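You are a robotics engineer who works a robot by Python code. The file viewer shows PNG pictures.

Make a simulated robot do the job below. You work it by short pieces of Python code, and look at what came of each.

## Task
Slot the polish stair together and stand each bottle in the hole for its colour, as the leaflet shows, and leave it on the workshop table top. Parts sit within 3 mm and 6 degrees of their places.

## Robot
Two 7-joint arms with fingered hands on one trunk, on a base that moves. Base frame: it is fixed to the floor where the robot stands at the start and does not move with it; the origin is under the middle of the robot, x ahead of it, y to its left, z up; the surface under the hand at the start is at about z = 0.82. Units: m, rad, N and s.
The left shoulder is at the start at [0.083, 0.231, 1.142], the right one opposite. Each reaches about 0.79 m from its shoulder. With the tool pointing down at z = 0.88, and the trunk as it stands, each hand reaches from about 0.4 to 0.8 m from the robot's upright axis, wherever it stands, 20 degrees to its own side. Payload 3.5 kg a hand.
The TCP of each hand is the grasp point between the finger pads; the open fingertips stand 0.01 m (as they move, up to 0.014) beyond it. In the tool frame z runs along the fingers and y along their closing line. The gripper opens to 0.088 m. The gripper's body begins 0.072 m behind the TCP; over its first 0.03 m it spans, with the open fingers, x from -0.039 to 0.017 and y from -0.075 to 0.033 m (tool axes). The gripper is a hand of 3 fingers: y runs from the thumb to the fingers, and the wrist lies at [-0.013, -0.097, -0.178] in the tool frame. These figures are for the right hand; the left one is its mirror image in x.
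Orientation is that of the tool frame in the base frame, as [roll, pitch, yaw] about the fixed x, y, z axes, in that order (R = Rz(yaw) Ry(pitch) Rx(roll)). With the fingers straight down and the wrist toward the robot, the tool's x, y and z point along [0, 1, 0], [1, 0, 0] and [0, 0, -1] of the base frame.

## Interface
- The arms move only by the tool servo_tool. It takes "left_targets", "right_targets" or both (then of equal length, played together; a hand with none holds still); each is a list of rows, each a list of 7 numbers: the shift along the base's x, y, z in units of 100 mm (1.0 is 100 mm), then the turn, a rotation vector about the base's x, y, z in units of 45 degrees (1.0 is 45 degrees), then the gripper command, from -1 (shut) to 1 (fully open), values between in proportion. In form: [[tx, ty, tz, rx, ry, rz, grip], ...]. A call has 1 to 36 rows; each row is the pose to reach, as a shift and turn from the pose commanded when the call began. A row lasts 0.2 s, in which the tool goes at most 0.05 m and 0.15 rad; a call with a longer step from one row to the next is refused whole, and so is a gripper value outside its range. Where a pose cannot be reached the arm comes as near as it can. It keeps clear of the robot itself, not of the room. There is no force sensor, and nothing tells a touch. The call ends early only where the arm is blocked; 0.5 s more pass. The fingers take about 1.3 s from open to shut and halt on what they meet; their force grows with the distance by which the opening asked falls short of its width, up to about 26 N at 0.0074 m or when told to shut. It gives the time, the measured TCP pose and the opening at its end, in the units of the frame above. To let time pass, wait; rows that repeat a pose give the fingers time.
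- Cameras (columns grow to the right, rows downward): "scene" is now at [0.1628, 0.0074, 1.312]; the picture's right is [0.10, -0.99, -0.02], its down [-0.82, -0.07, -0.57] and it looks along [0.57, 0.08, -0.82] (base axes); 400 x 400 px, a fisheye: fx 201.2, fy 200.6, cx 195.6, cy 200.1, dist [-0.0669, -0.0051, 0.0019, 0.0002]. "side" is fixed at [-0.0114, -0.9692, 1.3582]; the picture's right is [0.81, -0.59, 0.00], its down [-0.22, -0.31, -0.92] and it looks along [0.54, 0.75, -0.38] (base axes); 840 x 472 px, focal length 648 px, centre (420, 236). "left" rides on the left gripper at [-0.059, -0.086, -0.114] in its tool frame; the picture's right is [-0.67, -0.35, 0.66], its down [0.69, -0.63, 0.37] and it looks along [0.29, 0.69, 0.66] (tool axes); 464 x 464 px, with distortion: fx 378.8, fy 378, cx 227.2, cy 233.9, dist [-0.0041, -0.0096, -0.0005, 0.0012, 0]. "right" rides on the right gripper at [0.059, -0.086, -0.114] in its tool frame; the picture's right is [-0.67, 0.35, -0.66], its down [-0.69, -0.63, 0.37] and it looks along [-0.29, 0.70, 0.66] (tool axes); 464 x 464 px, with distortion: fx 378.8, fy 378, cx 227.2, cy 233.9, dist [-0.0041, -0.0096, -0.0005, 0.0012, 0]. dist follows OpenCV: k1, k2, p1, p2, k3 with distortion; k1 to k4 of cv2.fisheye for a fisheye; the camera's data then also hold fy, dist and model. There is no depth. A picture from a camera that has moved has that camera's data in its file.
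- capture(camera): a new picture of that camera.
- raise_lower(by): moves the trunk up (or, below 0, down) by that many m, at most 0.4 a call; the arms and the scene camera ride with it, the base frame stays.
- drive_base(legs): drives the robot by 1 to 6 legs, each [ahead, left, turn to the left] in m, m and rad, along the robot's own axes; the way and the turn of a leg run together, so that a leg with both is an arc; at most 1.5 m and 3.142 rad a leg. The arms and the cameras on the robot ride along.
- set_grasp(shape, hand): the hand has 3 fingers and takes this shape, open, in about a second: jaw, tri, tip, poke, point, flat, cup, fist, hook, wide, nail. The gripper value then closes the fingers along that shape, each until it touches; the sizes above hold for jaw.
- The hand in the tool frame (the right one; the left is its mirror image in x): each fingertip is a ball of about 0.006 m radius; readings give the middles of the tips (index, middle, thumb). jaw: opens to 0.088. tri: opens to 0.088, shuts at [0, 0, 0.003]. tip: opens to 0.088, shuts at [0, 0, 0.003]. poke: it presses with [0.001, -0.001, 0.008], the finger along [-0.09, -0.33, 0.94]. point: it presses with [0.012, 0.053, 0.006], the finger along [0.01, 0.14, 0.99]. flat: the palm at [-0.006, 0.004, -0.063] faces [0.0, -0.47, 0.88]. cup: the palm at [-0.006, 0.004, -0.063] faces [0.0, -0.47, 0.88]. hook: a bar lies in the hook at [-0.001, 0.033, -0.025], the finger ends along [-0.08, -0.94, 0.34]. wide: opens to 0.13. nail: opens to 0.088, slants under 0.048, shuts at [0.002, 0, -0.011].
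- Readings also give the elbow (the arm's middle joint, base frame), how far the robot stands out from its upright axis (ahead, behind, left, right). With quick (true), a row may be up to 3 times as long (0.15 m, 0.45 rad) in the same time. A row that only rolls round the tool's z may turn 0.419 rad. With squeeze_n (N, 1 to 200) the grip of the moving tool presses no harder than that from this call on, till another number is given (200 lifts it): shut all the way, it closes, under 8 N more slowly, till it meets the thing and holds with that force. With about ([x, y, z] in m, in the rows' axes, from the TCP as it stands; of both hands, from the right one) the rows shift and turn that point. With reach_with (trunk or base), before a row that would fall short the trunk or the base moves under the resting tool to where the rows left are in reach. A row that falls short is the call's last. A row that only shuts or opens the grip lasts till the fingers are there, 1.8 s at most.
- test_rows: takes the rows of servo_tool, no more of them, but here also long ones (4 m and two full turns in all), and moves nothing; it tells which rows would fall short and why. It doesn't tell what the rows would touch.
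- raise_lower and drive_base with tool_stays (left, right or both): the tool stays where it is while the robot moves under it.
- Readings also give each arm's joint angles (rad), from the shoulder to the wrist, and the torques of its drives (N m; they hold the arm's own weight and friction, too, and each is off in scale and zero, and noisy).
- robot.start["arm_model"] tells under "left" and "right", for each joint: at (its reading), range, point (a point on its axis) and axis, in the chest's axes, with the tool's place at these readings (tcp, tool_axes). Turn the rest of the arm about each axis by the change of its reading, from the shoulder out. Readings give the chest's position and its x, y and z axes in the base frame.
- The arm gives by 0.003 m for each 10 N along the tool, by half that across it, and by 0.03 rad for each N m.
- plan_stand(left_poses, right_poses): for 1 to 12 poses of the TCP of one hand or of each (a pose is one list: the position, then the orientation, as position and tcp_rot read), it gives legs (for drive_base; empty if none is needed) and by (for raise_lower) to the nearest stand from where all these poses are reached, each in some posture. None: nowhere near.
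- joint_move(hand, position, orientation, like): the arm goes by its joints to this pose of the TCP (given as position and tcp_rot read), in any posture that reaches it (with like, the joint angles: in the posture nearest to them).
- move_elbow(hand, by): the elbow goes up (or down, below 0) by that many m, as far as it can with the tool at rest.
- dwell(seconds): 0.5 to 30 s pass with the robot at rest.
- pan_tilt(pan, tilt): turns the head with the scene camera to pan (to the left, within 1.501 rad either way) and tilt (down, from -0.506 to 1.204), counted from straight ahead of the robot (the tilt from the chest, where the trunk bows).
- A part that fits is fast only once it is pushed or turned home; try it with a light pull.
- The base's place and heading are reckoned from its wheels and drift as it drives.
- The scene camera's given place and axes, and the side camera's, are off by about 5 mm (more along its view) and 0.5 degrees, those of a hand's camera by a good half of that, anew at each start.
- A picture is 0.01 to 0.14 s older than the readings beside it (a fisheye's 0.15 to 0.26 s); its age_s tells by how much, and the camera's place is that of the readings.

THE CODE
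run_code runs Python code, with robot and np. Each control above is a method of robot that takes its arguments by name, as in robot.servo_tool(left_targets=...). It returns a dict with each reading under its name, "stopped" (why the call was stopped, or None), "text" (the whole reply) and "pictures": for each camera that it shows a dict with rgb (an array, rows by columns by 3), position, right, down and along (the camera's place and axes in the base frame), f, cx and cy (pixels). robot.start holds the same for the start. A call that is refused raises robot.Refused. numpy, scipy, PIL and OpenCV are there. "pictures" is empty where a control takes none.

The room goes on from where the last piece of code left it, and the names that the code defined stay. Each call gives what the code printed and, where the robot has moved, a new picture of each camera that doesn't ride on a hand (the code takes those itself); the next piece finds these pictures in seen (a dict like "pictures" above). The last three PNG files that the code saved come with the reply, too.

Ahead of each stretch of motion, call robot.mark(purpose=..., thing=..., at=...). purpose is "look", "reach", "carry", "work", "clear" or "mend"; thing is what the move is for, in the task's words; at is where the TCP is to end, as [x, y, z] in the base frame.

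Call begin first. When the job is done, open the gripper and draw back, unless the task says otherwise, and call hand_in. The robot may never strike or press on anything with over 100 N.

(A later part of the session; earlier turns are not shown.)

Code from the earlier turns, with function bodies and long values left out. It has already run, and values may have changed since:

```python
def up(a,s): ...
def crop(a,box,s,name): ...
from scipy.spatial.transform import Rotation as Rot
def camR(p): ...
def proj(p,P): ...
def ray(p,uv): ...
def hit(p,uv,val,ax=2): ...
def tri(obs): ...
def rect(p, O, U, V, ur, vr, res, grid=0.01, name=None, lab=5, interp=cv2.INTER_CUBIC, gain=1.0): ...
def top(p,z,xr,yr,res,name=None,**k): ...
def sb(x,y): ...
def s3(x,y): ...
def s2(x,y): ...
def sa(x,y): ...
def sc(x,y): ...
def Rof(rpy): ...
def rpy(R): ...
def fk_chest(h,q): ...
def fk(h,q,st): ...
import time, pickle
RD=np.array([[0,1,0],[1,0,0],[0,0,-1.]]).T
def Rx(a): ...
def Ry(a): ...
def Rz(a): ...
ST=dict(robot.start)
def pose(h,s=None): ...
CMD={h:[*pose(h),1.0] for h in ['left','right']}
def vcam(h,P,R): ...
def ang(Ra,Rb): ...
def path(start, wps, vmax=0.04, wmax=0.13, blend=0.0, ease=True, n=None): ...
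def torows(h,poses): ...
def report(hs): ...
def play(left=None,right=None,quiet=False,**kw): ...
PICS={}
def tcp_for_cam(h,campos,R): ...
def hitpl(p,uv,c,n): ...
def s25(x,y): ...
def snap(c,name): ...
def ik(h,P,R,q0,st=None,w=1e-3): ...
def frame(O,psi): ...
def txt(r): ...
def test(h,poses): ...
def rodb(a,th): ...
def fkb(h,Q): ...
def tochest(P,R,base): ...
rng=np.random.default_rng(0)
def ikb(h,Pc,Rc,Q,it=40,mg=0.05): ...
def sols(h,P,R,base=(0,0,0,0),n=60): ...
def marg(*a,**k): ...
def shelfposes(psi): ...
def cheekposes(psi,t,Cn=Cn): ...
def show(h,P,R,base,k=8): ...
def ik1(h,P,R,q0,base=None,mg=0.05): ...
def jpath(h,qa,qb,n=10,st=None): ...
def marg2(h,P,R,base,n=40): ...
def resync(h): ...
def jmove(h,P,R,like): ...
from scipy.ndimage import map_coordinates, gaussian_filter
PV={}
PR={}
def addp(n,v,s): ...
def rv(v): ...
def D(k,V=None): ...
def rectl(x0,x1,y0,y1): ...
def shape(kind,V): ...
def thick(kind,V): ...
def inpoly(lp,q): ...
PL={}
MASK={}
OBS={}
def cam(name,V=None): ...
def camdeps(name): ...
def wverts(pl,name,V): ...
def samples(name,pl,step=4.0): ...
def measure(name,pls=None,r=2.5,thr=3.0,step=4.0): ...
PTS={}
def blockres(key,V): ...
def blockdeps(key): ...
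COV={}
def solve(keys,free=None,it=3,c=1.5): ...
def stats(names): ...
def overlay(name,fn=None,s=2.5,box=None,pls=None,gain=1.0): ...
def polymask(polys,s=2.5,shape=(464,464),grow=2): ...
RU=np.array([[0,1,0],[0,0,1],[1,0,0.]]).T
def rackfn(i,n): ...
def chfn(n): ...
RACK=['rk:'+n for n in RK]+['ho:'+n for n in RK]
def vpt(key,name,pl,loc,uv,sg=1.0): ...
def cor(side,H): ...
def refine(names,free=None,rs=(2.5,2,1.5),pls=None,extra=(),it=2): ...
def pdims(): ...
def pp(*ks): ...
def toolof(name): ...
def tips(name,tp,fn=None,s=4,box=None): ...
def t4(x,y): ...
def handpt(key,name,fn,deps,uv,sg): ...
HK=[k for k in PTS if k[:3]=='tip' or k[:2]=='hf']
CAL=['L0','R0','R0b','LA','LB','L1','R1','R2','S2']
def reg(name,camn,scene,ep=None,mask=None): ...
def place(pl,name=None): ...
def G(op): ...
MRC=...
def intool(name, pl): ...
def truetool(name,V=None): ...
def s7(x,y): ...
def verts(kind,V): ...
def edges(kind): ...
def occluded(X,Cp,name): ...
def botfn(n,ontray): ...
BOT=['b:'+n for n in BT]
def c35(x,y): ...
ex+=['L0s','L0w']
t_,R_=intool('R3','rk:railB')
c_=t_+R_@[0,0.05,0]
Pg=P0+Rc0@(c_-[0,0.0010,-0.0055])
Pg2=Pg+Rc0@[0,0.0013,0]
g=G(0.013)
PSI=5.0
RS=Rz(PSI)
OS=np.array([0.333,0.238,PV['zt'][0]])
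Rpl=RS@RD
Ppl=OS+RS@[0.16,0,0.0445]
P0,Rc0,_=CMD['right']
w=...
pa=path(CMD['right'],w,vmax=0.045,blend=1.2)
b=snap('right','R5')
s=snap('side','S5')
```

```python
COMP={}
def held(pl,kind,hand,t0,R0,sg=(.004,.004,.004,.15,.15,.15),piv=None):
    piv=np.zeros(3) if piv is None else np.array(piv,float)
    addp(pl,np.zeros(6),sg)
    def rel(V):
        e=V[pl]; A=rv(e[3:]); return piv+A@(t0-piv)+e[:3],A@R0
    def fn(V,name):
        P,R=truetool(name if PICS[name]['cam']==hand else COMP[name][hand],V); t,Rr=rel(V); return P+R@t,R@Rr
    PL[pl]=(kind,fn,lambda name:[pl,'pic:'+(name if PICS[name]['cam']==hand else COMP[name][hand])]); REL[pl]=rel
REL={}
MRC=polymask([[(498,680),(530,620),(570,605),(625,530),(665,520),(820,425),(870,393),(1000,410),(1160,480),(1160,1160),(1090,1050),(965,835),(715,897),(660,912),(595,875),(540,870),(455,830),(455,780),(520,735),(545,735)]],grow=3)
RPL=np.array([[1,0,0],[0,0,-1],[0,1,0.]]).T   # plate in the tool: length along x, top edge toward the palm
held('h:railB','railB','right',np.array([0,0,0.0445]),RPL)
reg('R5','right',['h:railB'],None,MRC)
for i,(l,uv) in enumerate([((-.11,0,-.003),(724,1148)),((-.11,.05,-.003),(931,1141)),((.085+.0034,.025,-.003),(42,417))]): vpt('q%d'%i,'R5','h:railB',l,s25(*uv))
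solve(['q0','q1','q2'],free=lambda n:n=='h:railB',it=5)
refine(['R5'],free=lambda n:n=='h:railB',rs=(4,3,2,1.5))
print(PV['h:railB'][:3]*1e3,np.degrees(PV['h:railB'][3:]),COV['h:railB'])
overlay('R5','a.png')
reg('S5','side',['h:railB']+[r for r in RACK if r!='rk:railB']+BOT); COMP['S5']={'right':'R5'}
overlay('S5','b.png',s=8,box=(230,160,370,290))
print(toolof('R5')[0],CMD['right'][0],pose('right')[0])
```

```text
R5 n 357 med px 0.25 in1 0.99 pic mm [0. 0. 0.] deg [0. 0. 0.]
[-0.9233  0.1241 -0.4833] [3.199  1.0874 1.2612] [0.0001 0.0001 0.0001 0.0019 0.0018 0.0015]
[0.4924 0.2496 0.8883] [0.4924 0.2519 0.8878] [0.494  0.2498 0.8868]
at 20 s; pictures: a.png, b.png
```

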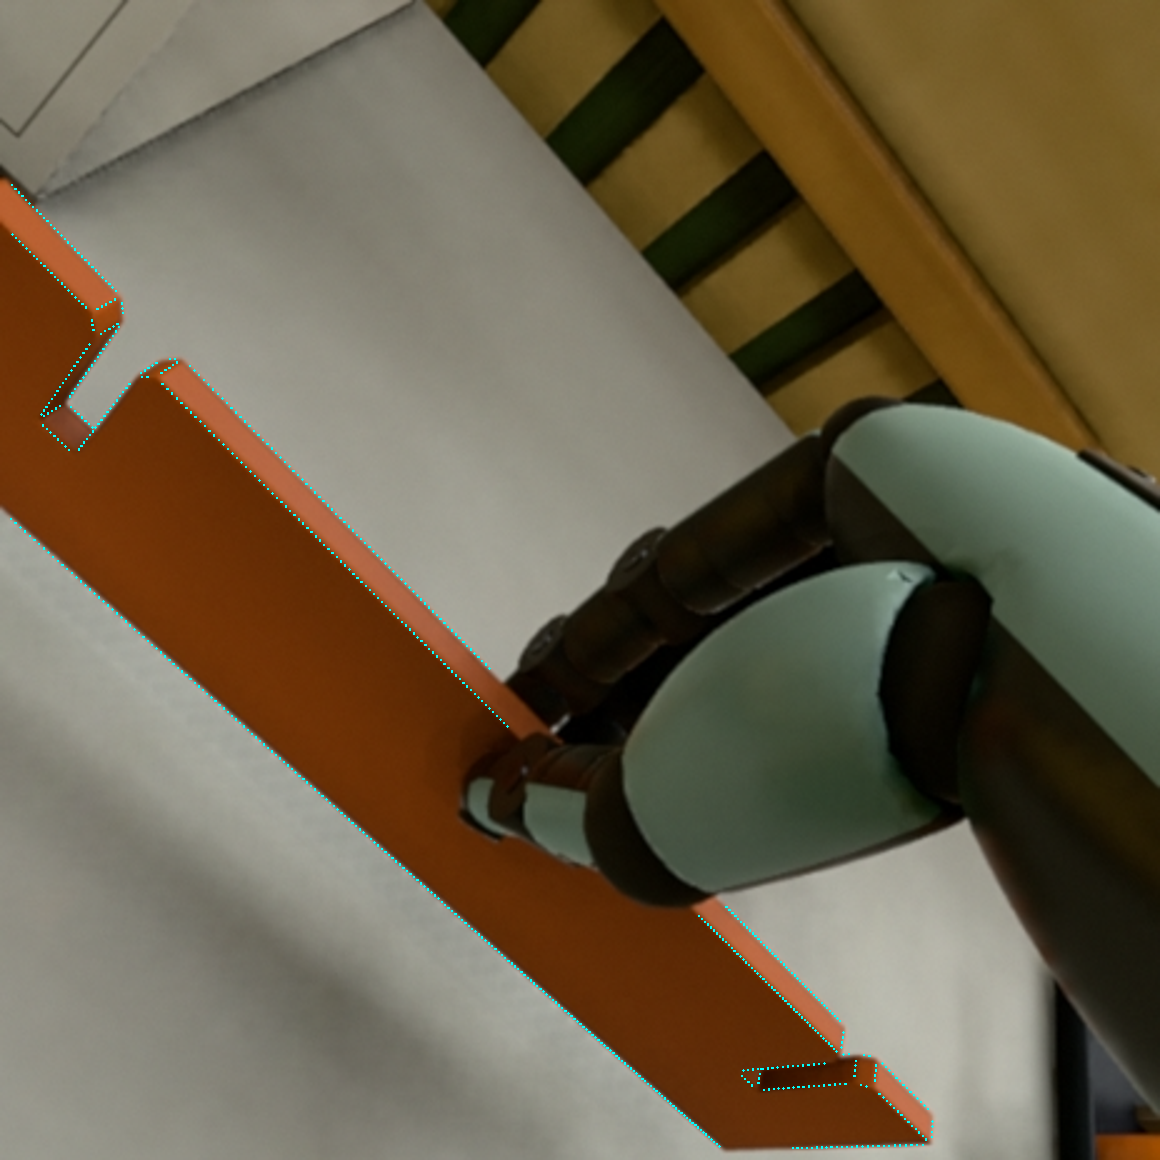

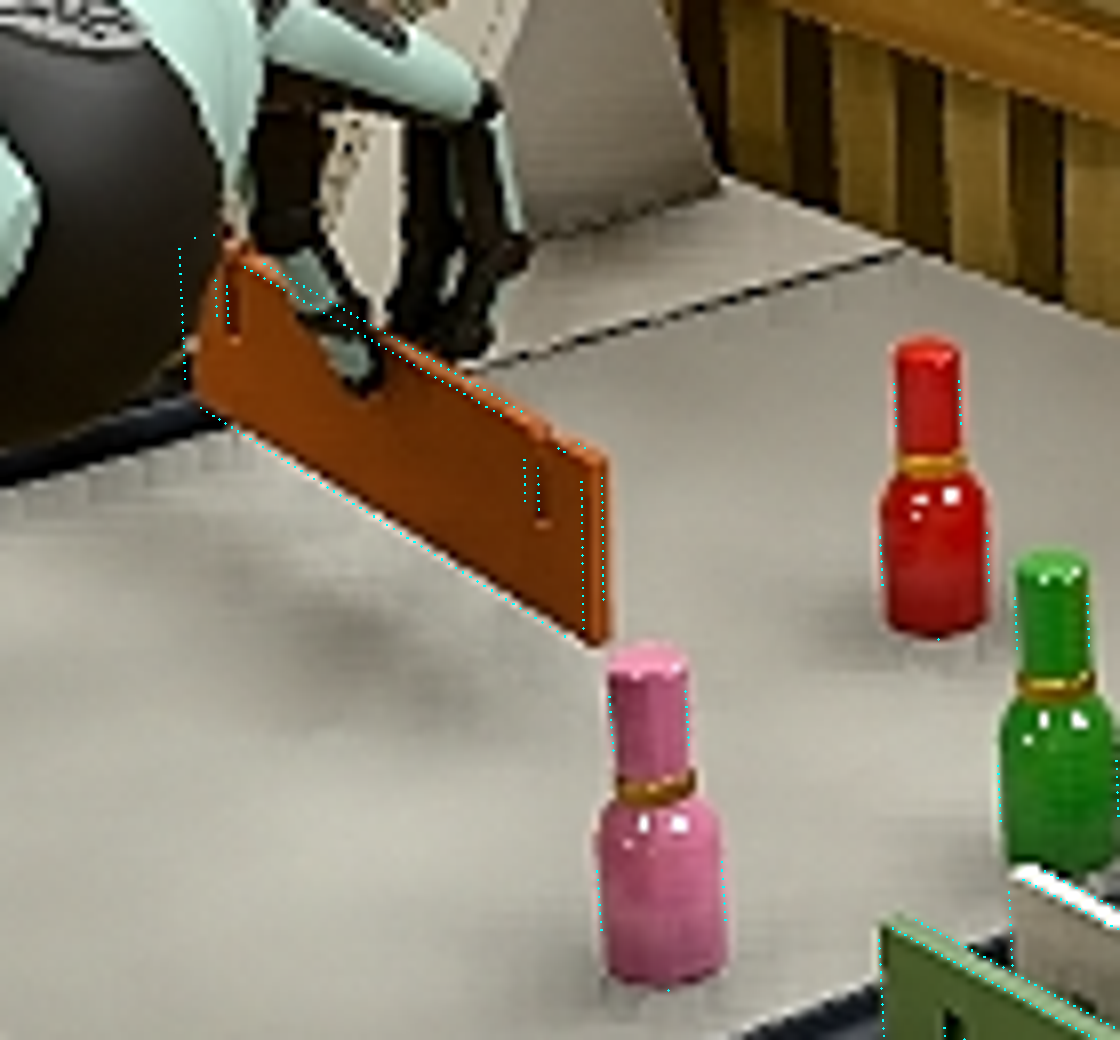

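```python
def cmd_for(h,name,pl,t,R):
    # command that brings the held part (as seen in picture name, taken at the present command) to t,R
    tc,Rc=place(pl,name); A=R@Rc.T; P0,R0_,_=CMD[h]
    return t+A@(P0-tc),A@R0_
GRAB=(Pg2.copy(),Rc0.copy())
tB=OS+RS@[0.16,0,0]; RUS=RS@RU
P1,R1_=cmd_for('right','R5','h:railB',tB+[0,0,-0.0005],RUS); print(P1)
robot.mark(purpose='carry',thing='back rail',at=P1.tolist())
play(right=path(CMD['right'],[(P1+[0,0,0.008],R1_,-1,0.008),(P1,R1_,-1,0.003)],wmax=0.03))
snap('right','R6'); snap('side','S6')
held('h:railB6','railB','right',*REL['h:railB'](PV)); reg('R6','right',['h:railB6'],None,MRC)
refine(['R6'],free=lambda n:n=='h:railB6',rs=(4,3,2,1.5)); print(PV['h:railB6'][:3]*1e3,np.degrees(PV['h:railB6'][3:]))
t_,R_=place('h:railB6','R6'); print((t_-tB)*1e3,np.degrees(Rot.from_matrix(R_@RUS.T).as_rotvec()))
reg('S6','side',['h:railB6']+BOT); COMP['S6']={'right':'R6'}
overlay('R6','a.png'); overlay('S6','b.png',s=8,box=(230,160,370,290))
```

```text
[0.4921 0.2552 0.8642]
right pos [0.4914 0.2541 0.8651] err mm [-0.7 -1.1  0.9] rot err deg [-0.17  0.2   0.03] open 0.0 q [1.463, 0.073, -1.117, 1.175, 1.019, -1.677, 1.751]
t 21.6
R6 n 345 med px 0.33 in1 0.92 pic mm [0. 0. 0.] deg [0. 0. 0.]
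[-0.8878 -0.0456 -0.0255] [0.3634 0.0392 1.1036]
[-1.0081  0.2631  0.041 ] [-0.05    0.6185 -1.1688]
at 22 s; pictures: scene, side, a.png, b.png
```

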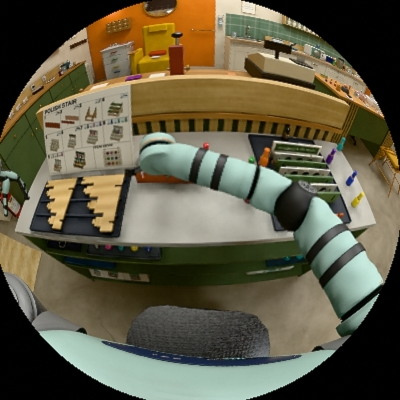

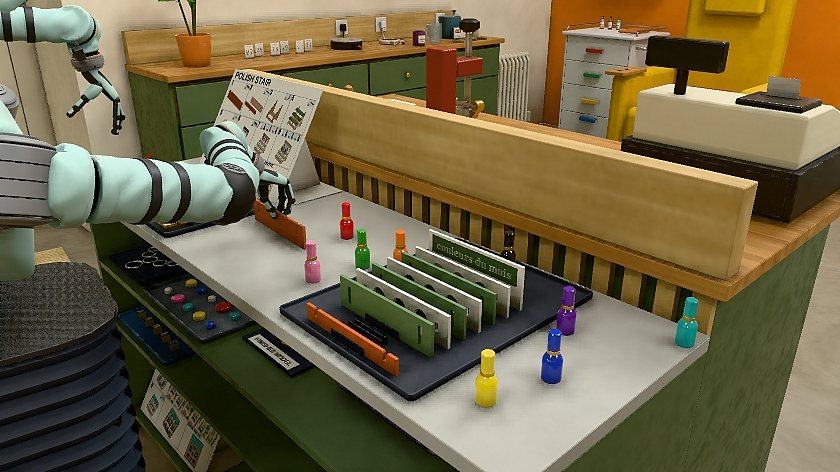

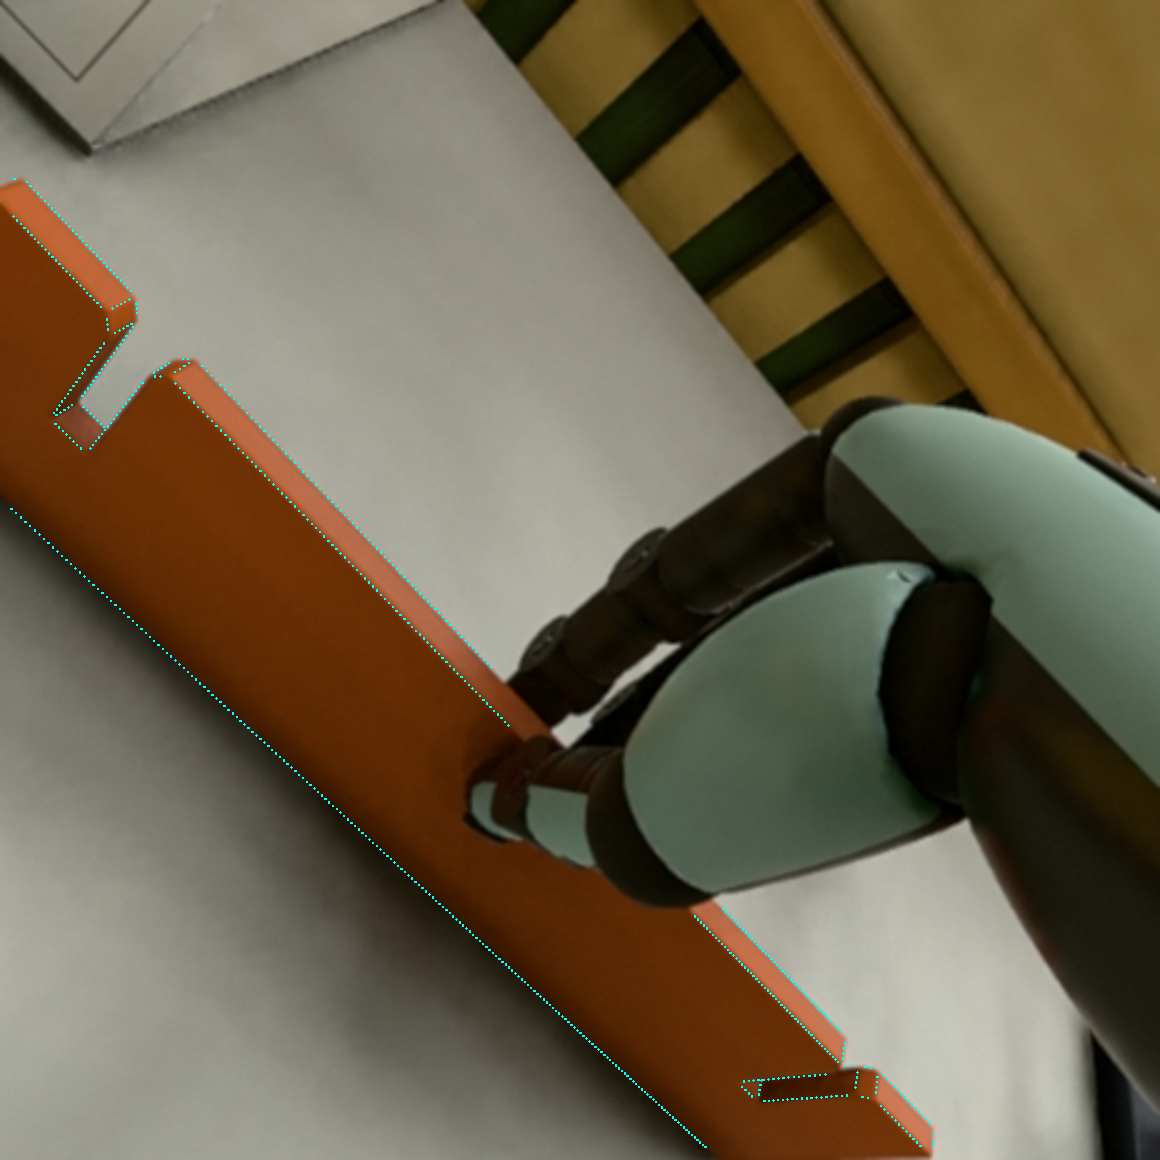

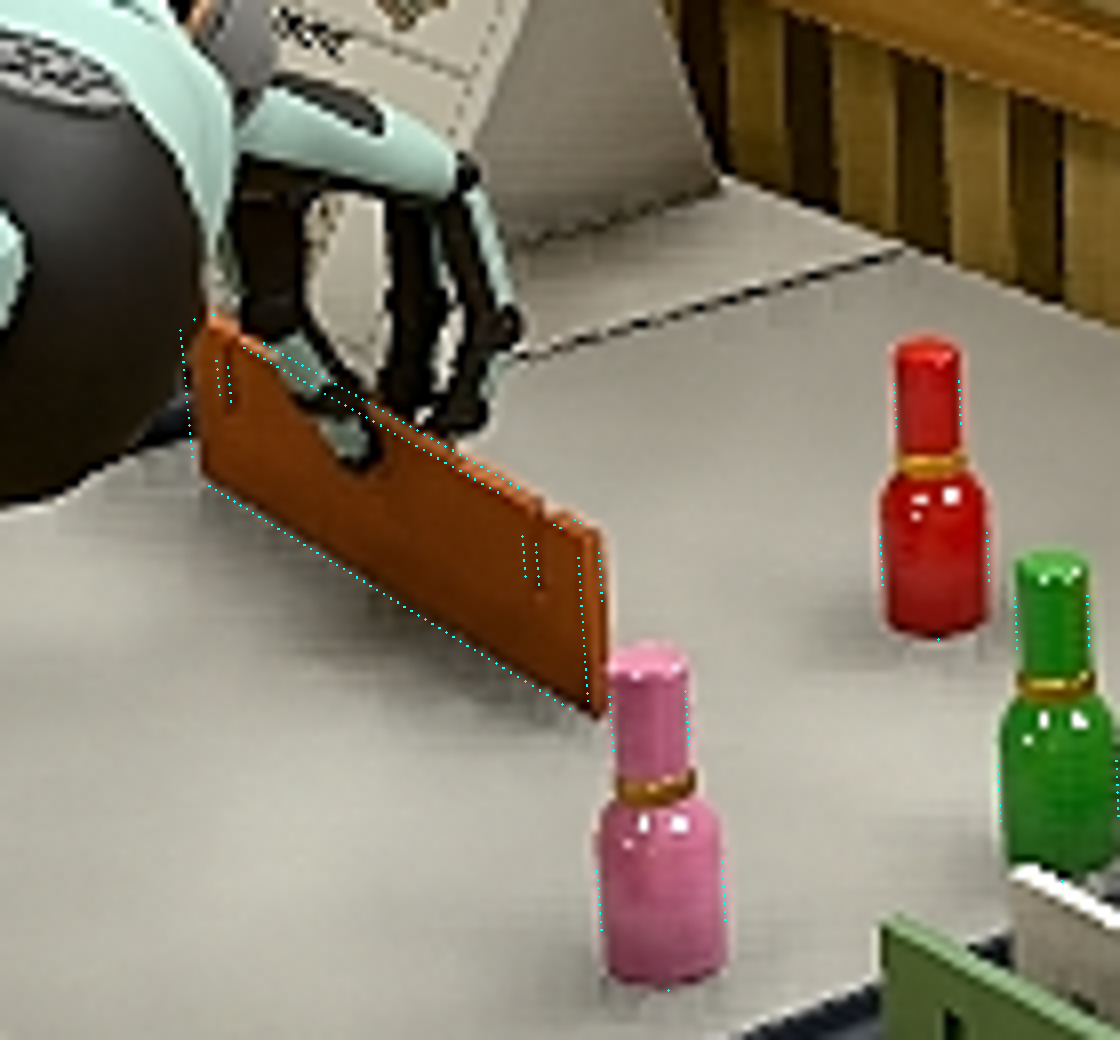

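```python
print(ST['right_fingertips'])
P0,R0_,_=CMD['right']
Pu=P0+[-0.035,-0.02,0.085]
robot.mark(purpose='clear',thing='back rail',at=Pu.tolist())
w=[(P0,R0_,G(0.008)),(P0,R0_,G(0.016)),(P0,R0_,G(0.024))]
w+=path(w[-1],[(P0+[0,0,0.035],R0_,G(0.024),0.02),(Pu,RS@RD,G(0.020))],blend=0.8,vmax=0.035)
play(right=w)
snap('right','R7'); snap('side','S7'); snap('scene','C7')
def standfn(n,R0):
    def f(V,name=None): e=V[n]; return np.array([e[0],e[1],V['zt'][0]]),rv([0,0,e[2]])@R0
    return f
addp('t:railB',[tB[0]-0.001,tB[1],np.radians(3.9)],[.01,.01,.05]); PL['t:railB']=('railB',standfn('t:railB',RU),['t:railB','zt'])
MRH=MRC|polymask([[(498,680),(545,600),(600,560),(650,495),(820,425),(870,393),(1000,410),(1160,480),(1160,1160),(1090,1050),(965,835),(725,945),(660,968),(600,950),(540,952),(455,900),(420,860),(430,805),(480,760),(470,720)]],grow=3)
reg('R7','right',['t:railB']+BOT,None,MRH)
overlay('R7','a.png')
```

```text
[[0.0041, 0.0061, 0.0034], [-0.0125, 0.0051, 0.0034], [-0.0011, -0.0055, 0.0027]]
right pos [0.4574 0.2349 0.9487] err mm [ 0.3 -0.3 -0.5] rot err deg [0.11 0.04 0.23] open 0.0183 q [1.529, 0.176, -0.99, 1.435, 1.318, -2.035, 1.939]
t 24.8
at 25 s; pictures: scene, side, a.png
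```

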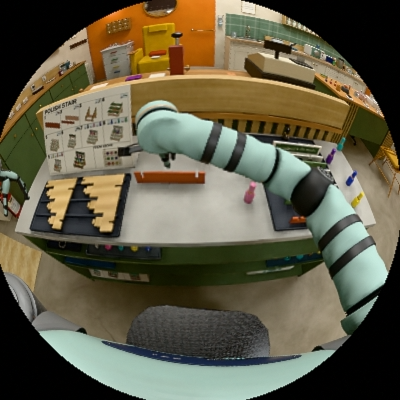

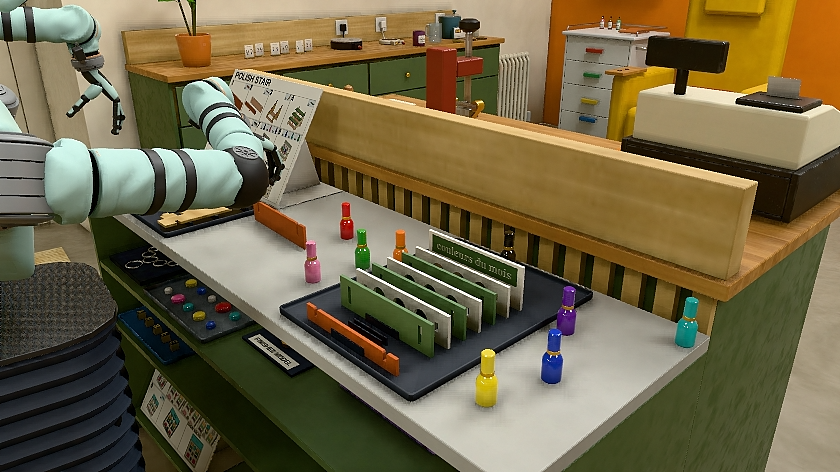

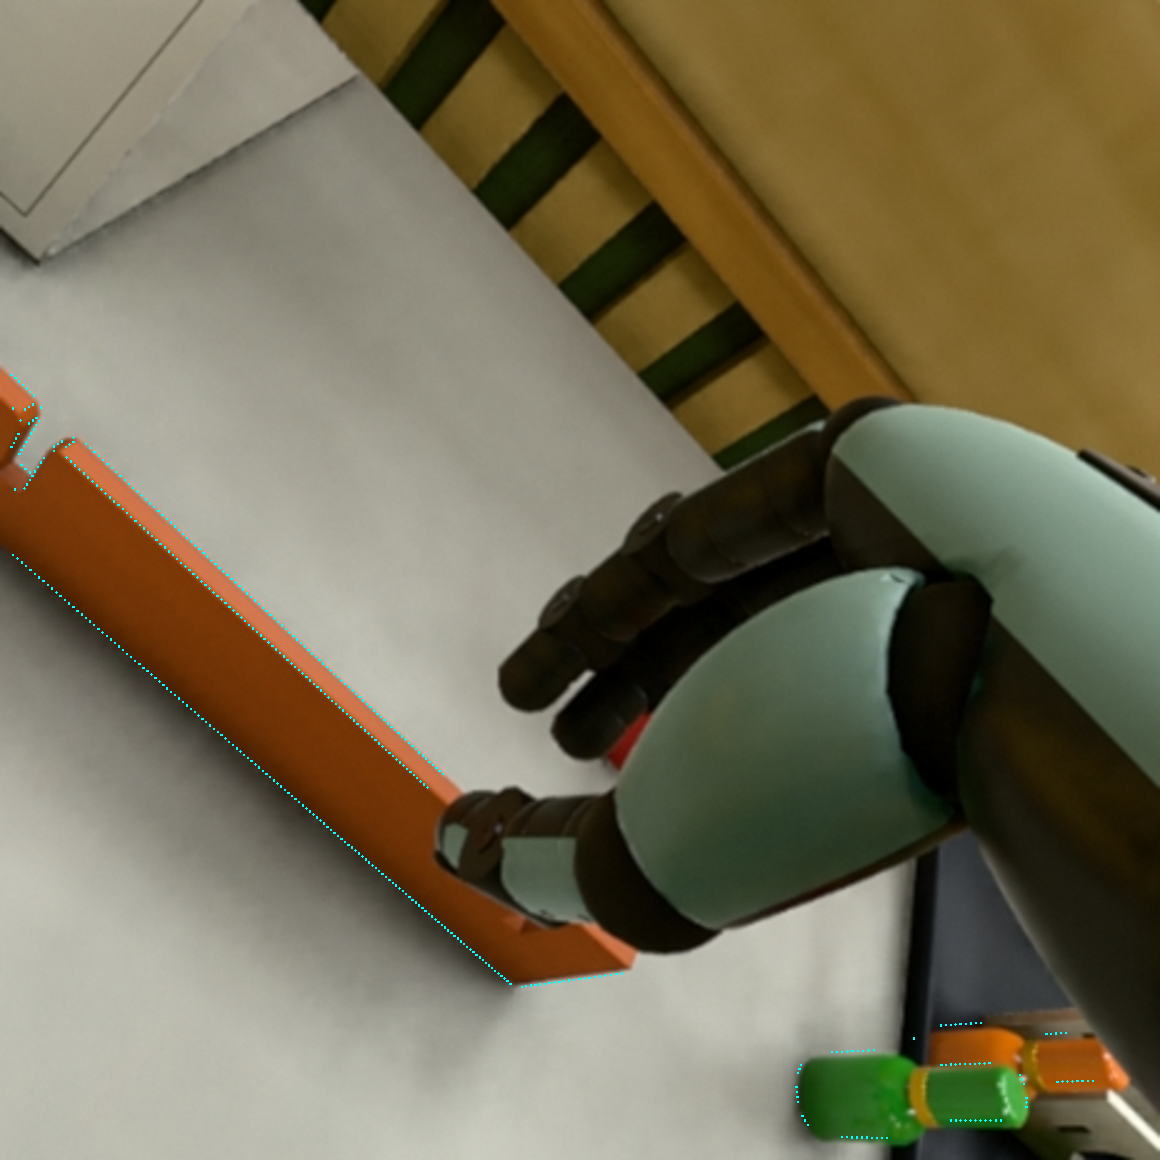

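```python
RACK1=[r for r in RACK if r!='rk:railB']
reg('R7','right',['t:railB']+BOT+RACK1,None,MRH)
def boxmask(name,boxes,s=1):
    m=np.zeros(PICS[name]['rgb'].shape[:2],bool)
    for x0,y0,x1,y1 in boxes: m[int(y0/s):int(y1/s),int(x0/s):int(x1/s)]=True
    return m
reg('S7','side',['t:railB'])
refine(['R7'],free=lambda n:n in('t:railB','pic:R7'),rs=(3,2),pls=['t:railB'])
vpt('R7g','R7','b:green',lambda V:(0,0,0.05),s25(925,1098),0.5); vpt('R7o','R7','b:orange',lambda V:(0,0,0.05),s25(1033,1066),0.5)
vpt('S7a','S7','t:railB',(-.11,.05,-.003),(230+596/8-.5,160+533/8-.5),0.3)
solve([k for k in OBS if k[0] in CAL+['R7']]+HK+['R7g','R7o','S7a'],it=3)
CAL+=['R7','S7']
refine(CAL,rs=(2,1.5,1.5),extra=HK)
pp('zt','rack','zc','ep0','cam:left','cam:right','cam:side','t:railB','b:green','b:red')
overlay('R7','a.png'); overlay('S7','b.png',s=8,box=(230,160,370,290))
```

```text
R7 n 197 med px 0.15 in1 0.99 pic mm [ 0.03 -0.02 -0.03] deg [-0.   -0.01  0.  ]
L0 n 215 med px 0.18 in1 0.94 pic mm [0.85 0.25 0.75] deg [ 0.03 -0.01 -0.03]
R0 n 508 med px 0.09 in1 0.98 pic mm [-0.15 -0.37 -0.41] deg [-0.04 -0.02 -0.04]
R0b n 522 med px 0.09 in1 0.99 pic mm [ 0.17 -0.19  0.33] deg [ 0.01 -0.04  0.04]
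LA n 357 med px 0.10 in1 0.89 pic mm [ 0.57  0.81 -0.02] deg [ 0.06 -0.02 -0.01]
LB n 164 med px 0.07 in1 0.99 pic mm [ 0.1  -0.33  0.61] deg [-0.04 -0.01 -0.02]
L1 n 374 med px 0.15 in1 0.93 pic mm [-0.29  0.15 -0.33] deg [0.01 0.   0.07]
R1 n 1053 med px 0.08 in1 0.99 pic mm [ 0.39  0.24 -1.31] deg [-0.01  0.02 -0.02]
R2 n 1140 med px 0.11 in1 1.00 pic mm [ 0.57  0.42 -0.32] deg [ 0.03  0.03 -0.01]
S2 n 904 med px 0.11 in1 0.99 pic mm [0. 0. 0.] deg [ 0. -0. -0.]
R3 n 1269 med px 0.12 in1 0.99 pic mm [-0.16 -0.2   0.44] deg [ 0.03 -0.02  0.02]
R7 n 256 med px 0.15 in1 0.97 pic mm [ 0.16 -0.6   0.62] deg [-0.03  0.01  0.02]
S7 n 53 med px 0.10 in1 0.98 pic mm [-0. -0. -0.] deg [-0.  0.  0.]
zt [0.8207] +- [0.0009]
rack [ 0.3907 -0.2272  0.8254  0.1255] +- [0.001  0.0007 0.0009 0.0017]
zc [0.8408] +- [0.0009]
ep0 [-0.0005  0.0013  0.0001] +- [0.0005 0.0005 0.0008]
cam:left [-0.0006  0.0004  0.0074  0.0072 -0.0029  0.0003] +- [0.0007 0.0006 0.0009 0.0015 0.0013 0.0013]
cam:right [ 0.0014 -0.0006 -0.0003  0.0013 -0.001   0.0015] +- [0.0007 0.0006 0.001  0.001  0.0009 0.0008]
cam:side [-0.0002  0.001  -0.0047  0.0073  0.0014  0.0018] +- [0.0015 0.0013 0.0012 0.0008 0.001  0.0008]
t:railB [0.4928 0.2524 0.0748] +- [0.0009 0.0006 0.0018]
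b:green [0.5519 0.0038] +- [0.0009 0.0006]
b:red [0.6004 0.1481] +- [0.001  0.0007]
at 25 s; pictures: a.png, b.png
```

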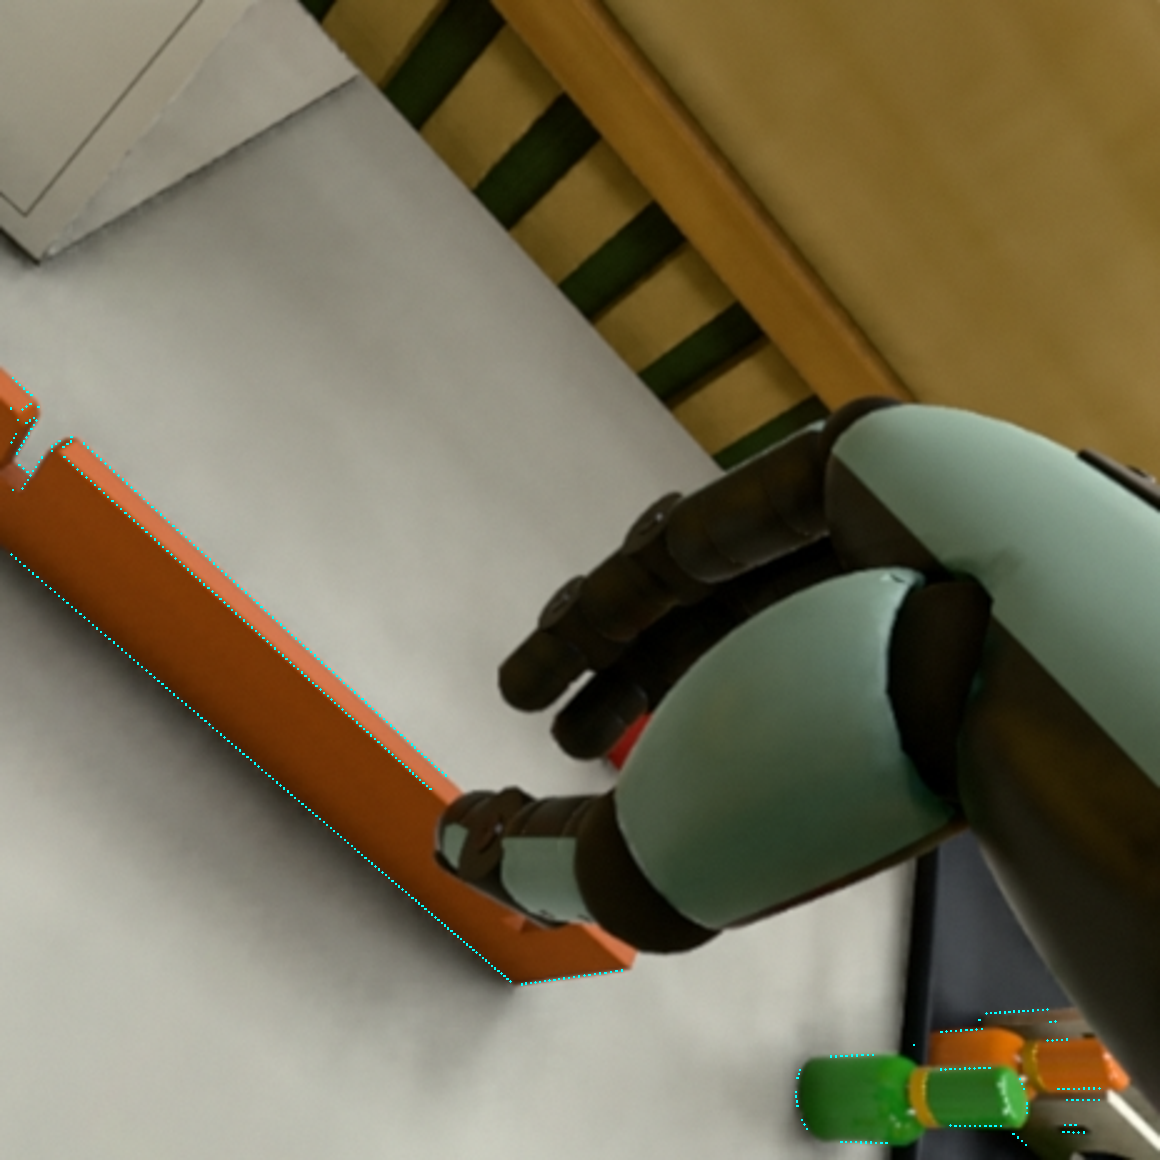

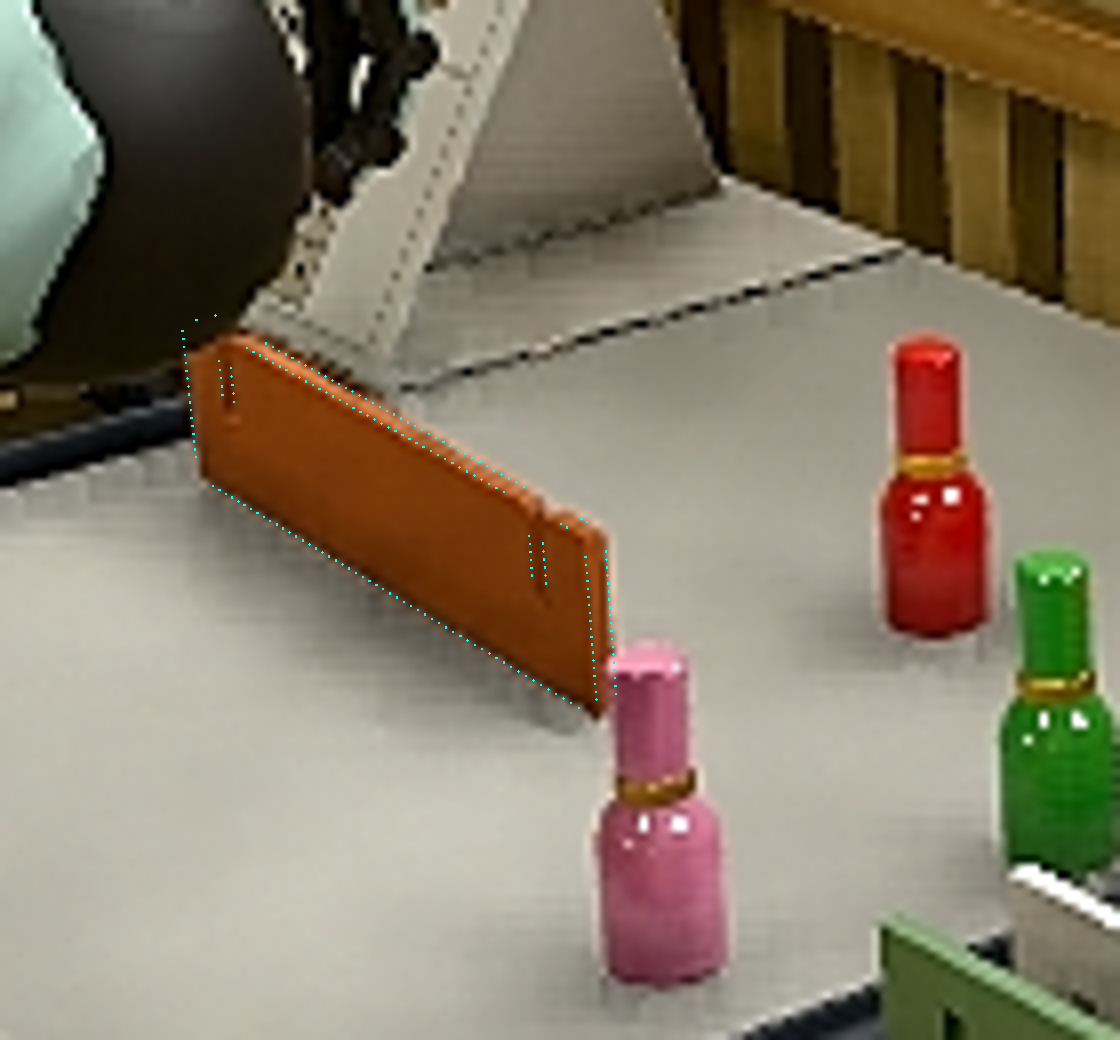

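```python
dR=Rz(np.degrees(PV['rack'][3]))[:,0]
Pg=GRAB[0]-dR*(PV['pitch'][0]-0.0004)+[0,0,-0.0205]; Rg=GRAB[1]; g=G(0.018)
robot.mark(purpose='reach',thing='front rail',at=Pg.tolist())
w=[(np.array([0.42,-0.06,0.95]),Rg,g),(Pg+[0,0.02,0.07],Rg,g,0.04),(Pg+[0,0,0.03],Rg,g,0.025),(Pg,Rg,g,0.012)]
pa=path(CMD['right'],w,vmax=0.045,blend=1.0); test('right',pa)
play(right=pa)
play(right=[(Pg,Rg,-1)],squeeze_n=10); print(ST['right_fingertips'])
snap('right','R8'); up(PICS['R8']['rgb'],2).save('a.png')
```

```text
every row is in reach
right pos [ 0.389  -0.2256  0.8514] err mm [-0.8  0.   1.1] rot err deg [-0.01  0.09 -0.13] open 0.0183 q [0.283, 1.297, -0.237, 2.133, 1.239, -1.257, 1.0]
t 29.1
right pos [ 0.3891 -0.2256  0.8513] err mm [-0.7  0.   1. ] rot err deg [ 0.12 -0.02 -0.13] open 0.0025 q [0.283, 1.297, -0.237, 2.135, 1.239, -1.255, 1.0]
t 30.6
[[0.0039, 0.0064, 0.0026], [-0.0093, 0.0056, 0.0044], [0.0001, -0.0077, 0.0022]]
at 31 s; pictures: scene, side, a.png
```

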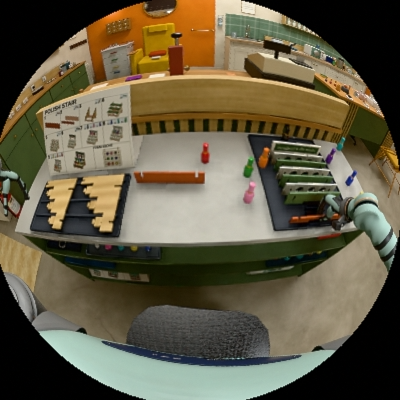

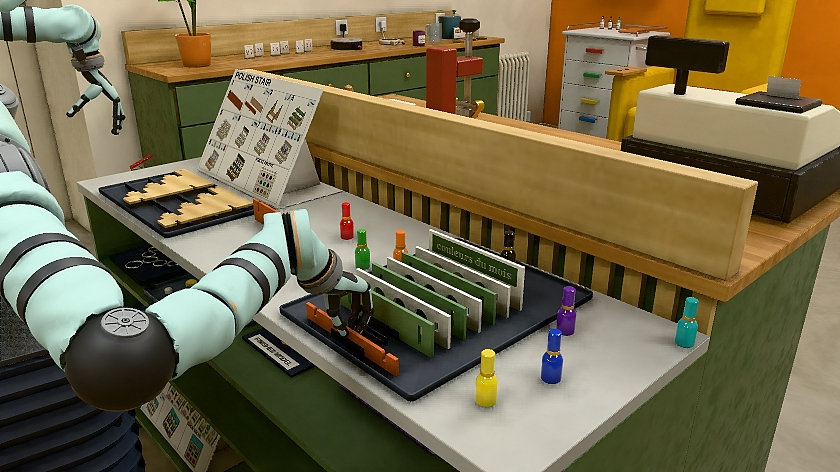

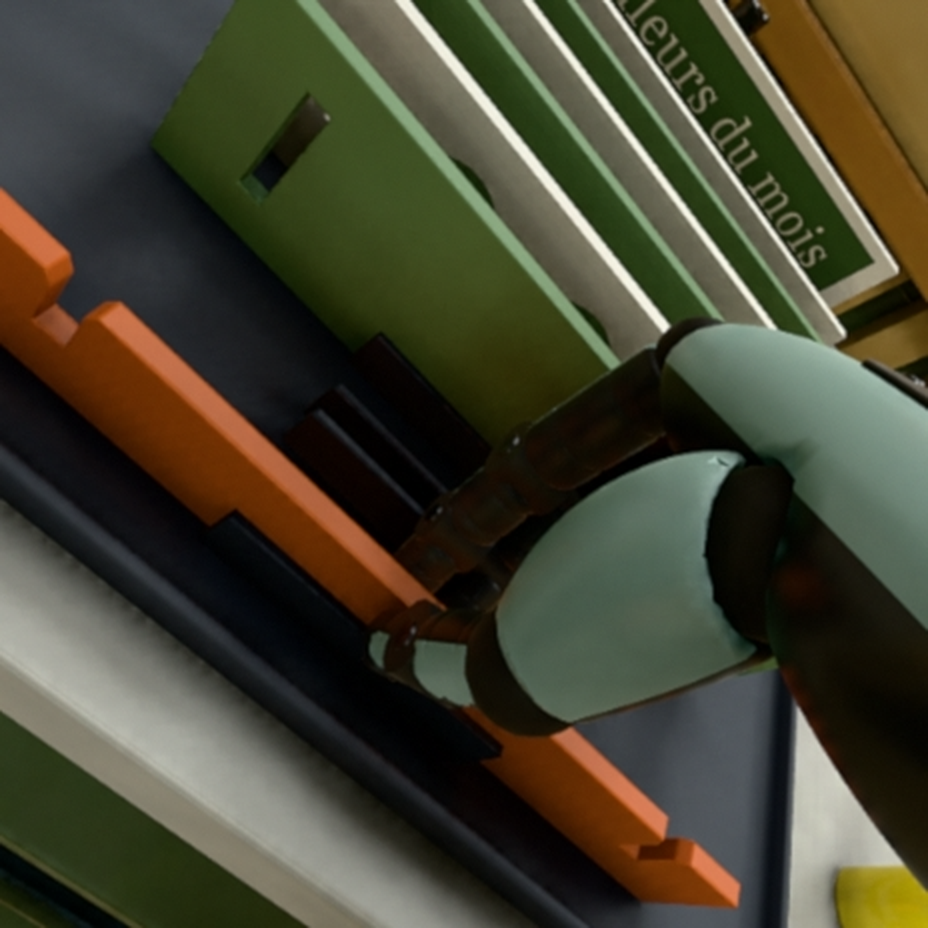

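```python
def stairframe():
    e=PV['t:railB']; Rr=rv([0,0,e[2]]); return np.array([e[0],e[1],PV['zt'][0]])-Rr@[0.16,0,0],Rr
OS,RS=stairframe(); Rpl=RS@RD; Ppl=OS+RS@[0.03,0,0.0245]
P0,Rc0,_=CMD['right']
robot.mark(purpose='carry',thing='front rail',at=Ppl.tolist())
w=[(P0+[0,0,0.02],Rc0,-1,0.012),(np.r_[P0[:2]-[0.005,0],0.93],Rc0,-1,0.035),(np.r_[Ppl[0],Ppl[1]-0.08,0.925],Rpl,-1),(Ppl+[0,0,0.010],Rpl,-1,0.028)]
pa=path(CMD['right'],w,vmax=0.045,blend=1.2); r=test('right',pa)
assert 'every row' in r['text']
play(right=pa); print(ST['right_fingertips'])
def fit_held(name,pl,kind,hand,t0,R0,scene=(),mask=None,free=(),piv=None,rs=(7,5,4,3,2,1.5)):
    held(pl,kind,hand,t0,R0,piv=piv); reg(name,hand,[pl]+list(scene),None,mask)
    refine([name],free=lambda n:n==pl,rs=rs,pls=[pl])
    if scene: refine([name],free=lambda n:n in(pl,'pic:'+name)+tuple(free),rs=(4,3,2,1.5))
    print(pl,'mm',(PV[pl][:3]*1e3).round(2),'deg',np.degrees(PV[pl][3:]).round(2))
def err(pl,name,t,R,Rf=None):
    t_,R_=place(pl,name); Rf=RS if Rf is None else Rf
    e=((t_-t)@Rf*1e3).round(2),(np.degrees(Rot.from_matrix(R_@R.T).as_rotvec())@Rf).round(2); print('off its place (a,b,h) mm',e[0],'deg',e[1]); return e
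snap('right','R9'); snap('side','S9')
fit_held('R9','h:railF','railF','right',np.array([0,0,0.0245]),RPL,['t:railB']+BOT,MRC)
tF=OS+RS@[0.03,0,0]; err('h:railF','R9',tF,RS@RU)
overlay('R9','a.png')
```

```text
every row is in reach
right pos [0.3635 0.2432 0.8547] err mm [ 0.3  0.5 -0.5] rot err deg [0.11 0.1  0.02] open 0.0034 q [1.353, 0.131, -1.208, 1.674, 1.241, -2.147, 2.288]
t 34.7
[[0.0055, 0.0055, 0.0038], [-0.0094, 0.0056, 0.0031], [0.0017, -0.0082, 0.0019]]
R9 n 74 med px 0.75 in1 0.66 pic mm [0. 0. 0.] deg [0. 0. 0.]
R9 n 264 med px 0.16 in1 0.86 pic mm [-0.11  1.29 -0.54] deg [ 0.1   0.01 -0.08]
h:railF mm [ 0.33 -1.45 -2.09] deg [-2.83  2.8  -0.46]
off its place (a,b,h) mm [-0.08  1.74 11.78] deg [ 2.85 -2.74  0.49]
at 35 s; pictures: scene, side, a.png
```

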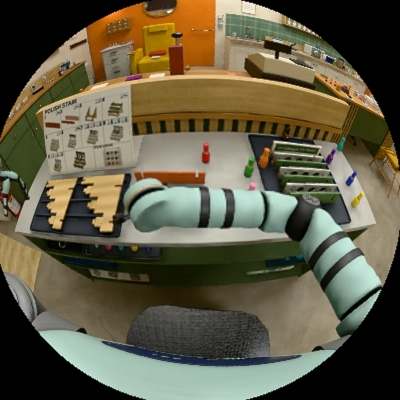

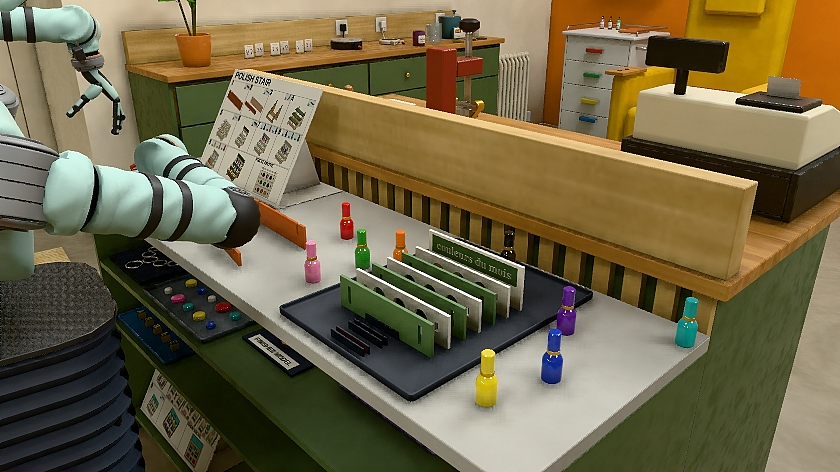

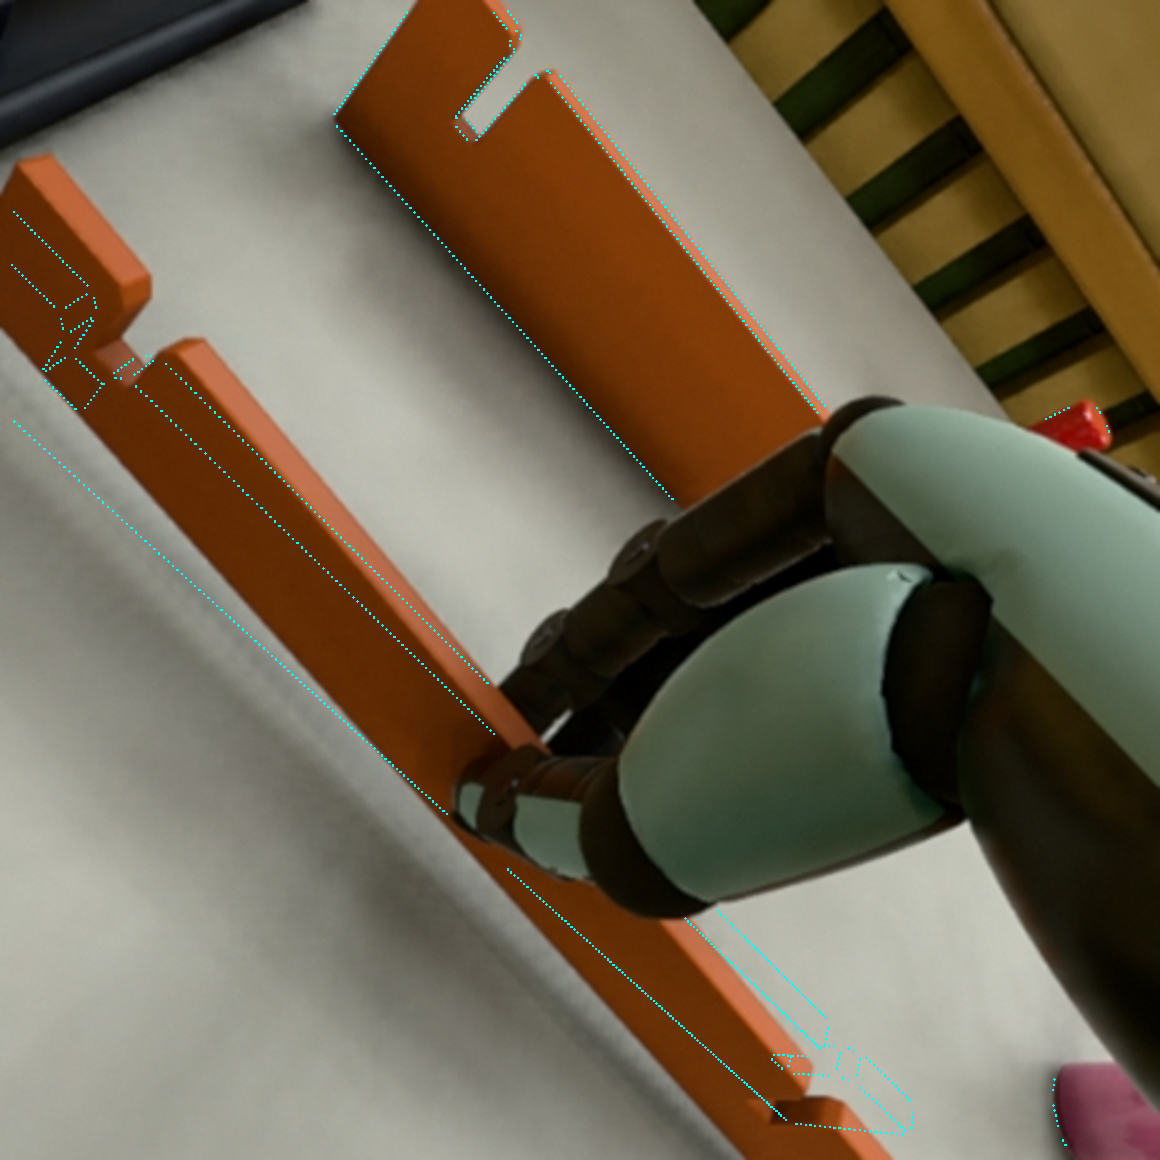

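```python
from scipy.ndimage import distance_transform_edt
def odt(name):
    p=PICS[name]
    if 'odt' not in p:
        a=gaussian_filter(255*(p['rgb']/255.)**0.8,(0.8,0.8,0)); gx=np.gradient(a,axis=1); gy=np.gradient(a,axis=0)
        xx,yy,xy=(gx*gx).sum(-1),(gy*gy).sum(-1),(gx*gy).sum(-1); th=0.5*np.arctan2(2*xy,xx-yy); mg=np.sqrt(0.5*(xx+yy+np.hypot(xx-yy,2*xy)))
        Y,X=np.mgrid[:mg.shape[0],:mg.shape[1]]; c,s=np.cos(th),np.sin(th)
        e=(mg>3.5)&(mg>=map_coordinates(mg,[Y+s,X+c],order=1))&(mg>=map_coordinates(mg,[Y-s,X-c],order=1))
        if MASK.get(name) is not None: e&=~MASK[name]
        p['odt']=np.stack([distance_transform_edt(~(e&(abs(((th-k*np.pi/12)+np.pi/2)%np.pi-np.pi/2)<0.26))) for k in range(12)])
    return p['odt']
def coarse(names,pl,sg,par=None,n=1500,it=12,caps=(12,2.5)):
    # random search over the parameters of one placement (linearised in 3D)
    par=par or pl; names=[names] if isinstance(names,str) else names; sg=np.array(sg,float); best=None
    for rep in range(2):
        dat=[]
        for name in names:
            sm=samples(name,pl,step=6)
            if sm is None or not len(sm['u']): continue
            def X_():
                W=wverts(pl,name,PV); return W[sm['a']]+(W[sm['b']]-W[sm['a']])*sm['s']
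            X0=X_(); J=[]
            for j in range(len(sg)): PV[par][j]+=1e-4; J.append((X_()-X0)/1e-4); PV[par][j]-=1e-4
            k=np.round(np.arctan2(sm['tg'][:,0],-sm['tg'][:,1])/(np.pi/12)).astype(int)%12
            cnt=np.bincount(sm['I'])[sm['I']]
            dat.append((name,cam(name),X0,np.array(J),k,1/np.sqrt(np.maximum(1,cnt/2))))
        def score(Dl,cap):
            tot=0;wt=0
            for name,c,X0,J,k,w in dat:
                u=proj(c,X0+np.einsum('nj,jpk->npk',Dl,J)); T=odt(name); H,W=T.shape[1:]
                ui=np.clip(u[...,0].round().astype(int),0,W-1); vi=np.clip(u[...,1].round().astype(int),0,H-1)
                d=np.minimum(T[k[None],vi,ui],cap)/cap; out=(u[...,0]<0)|(u[...,0]>W)|(u[...,1]<0)|(u[...,1]>H)
                if MASK.get(name) is not None: out|=MASK[name][vi,ui]
                tot=tot+(np.where(out,0.6,d)*w).sum(1); wt+=w.sum()
            return tot/wt
        s=sg*(1 if rep==0 else 0.3); E=np.zeros((1,len(sg)))
        for i in range(it):
            cap=caps[0]*(caps[1]/caps[0])**(i/(it-1)) if rep==0 else caps[1]*1.5**(1-i/(it-1))
            Dl=np.r_[E,E[rng.integers(len(E),size=n)]+rng.normal(size=(n,len(sg)))*s*rng.uniform(0.2,1,(n,1))]
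            sc=score(Dl,cap); o=np.argsort(sc)[:max(6,60-5*i)]; E=Dl[o]; s=s*0.72
        PV[par]+=E[0]
    return float(sc[o[0]])
def fit_held(name,pl,kind,hand,t0,R0,scene=(),mask=None,free=(),piv=None,sg=(.003,.002,.003,.1,.07,.1)):
    held(pl,kind,hand,t0,R0,piv=piv); reg(name,hand,[pl]+list(scene),None,mask)
    print('coarse',round(coarse(name,pl,sg),2))
    refine([name],free=lambda n:n==pl,rs=(2.5,2,1.5),pls=[pl])
    if scene: refine([name],free=lambda n:n in(pl,'pic:'+name)+tuple(free),rs=(3,2,1.5))
    print(pl,'mm',(PV[pl][:3]*1e3).round(2),'deg',np.degrees(PV[pl][3:]).round(2))
t=time.time()
fit_held('R9','h:railF','railF','right',np.array([0,0,0.0245]),RPL,['t:railB']+BOT,MRC)
err('h:railF','R9',tF,RS@RU); print(time.time()-t)
overlay('R9','a.png')
```

```text
coarse 0.11
R9 n 523 med px 0.19 in1 0.98 pic mm [-0.11  1.29 -0.54] deg [ 0.1   0.01 -0.08]
R9 n 523 med px 0.19 in1 0.98 pic mm [-0.11  1.29 -0.55] deg [ 0.1   0.01 -0.08]
h:railF mm [0.39 0.01 0.54] deg [0.76 2.08 6.51]
off its place (a,b,h) mm [-0.1   1.5   9.11] deg [ 2.12  0.85 -6.48]
3.926077365875244
at 35 s; pictures: a.png
```

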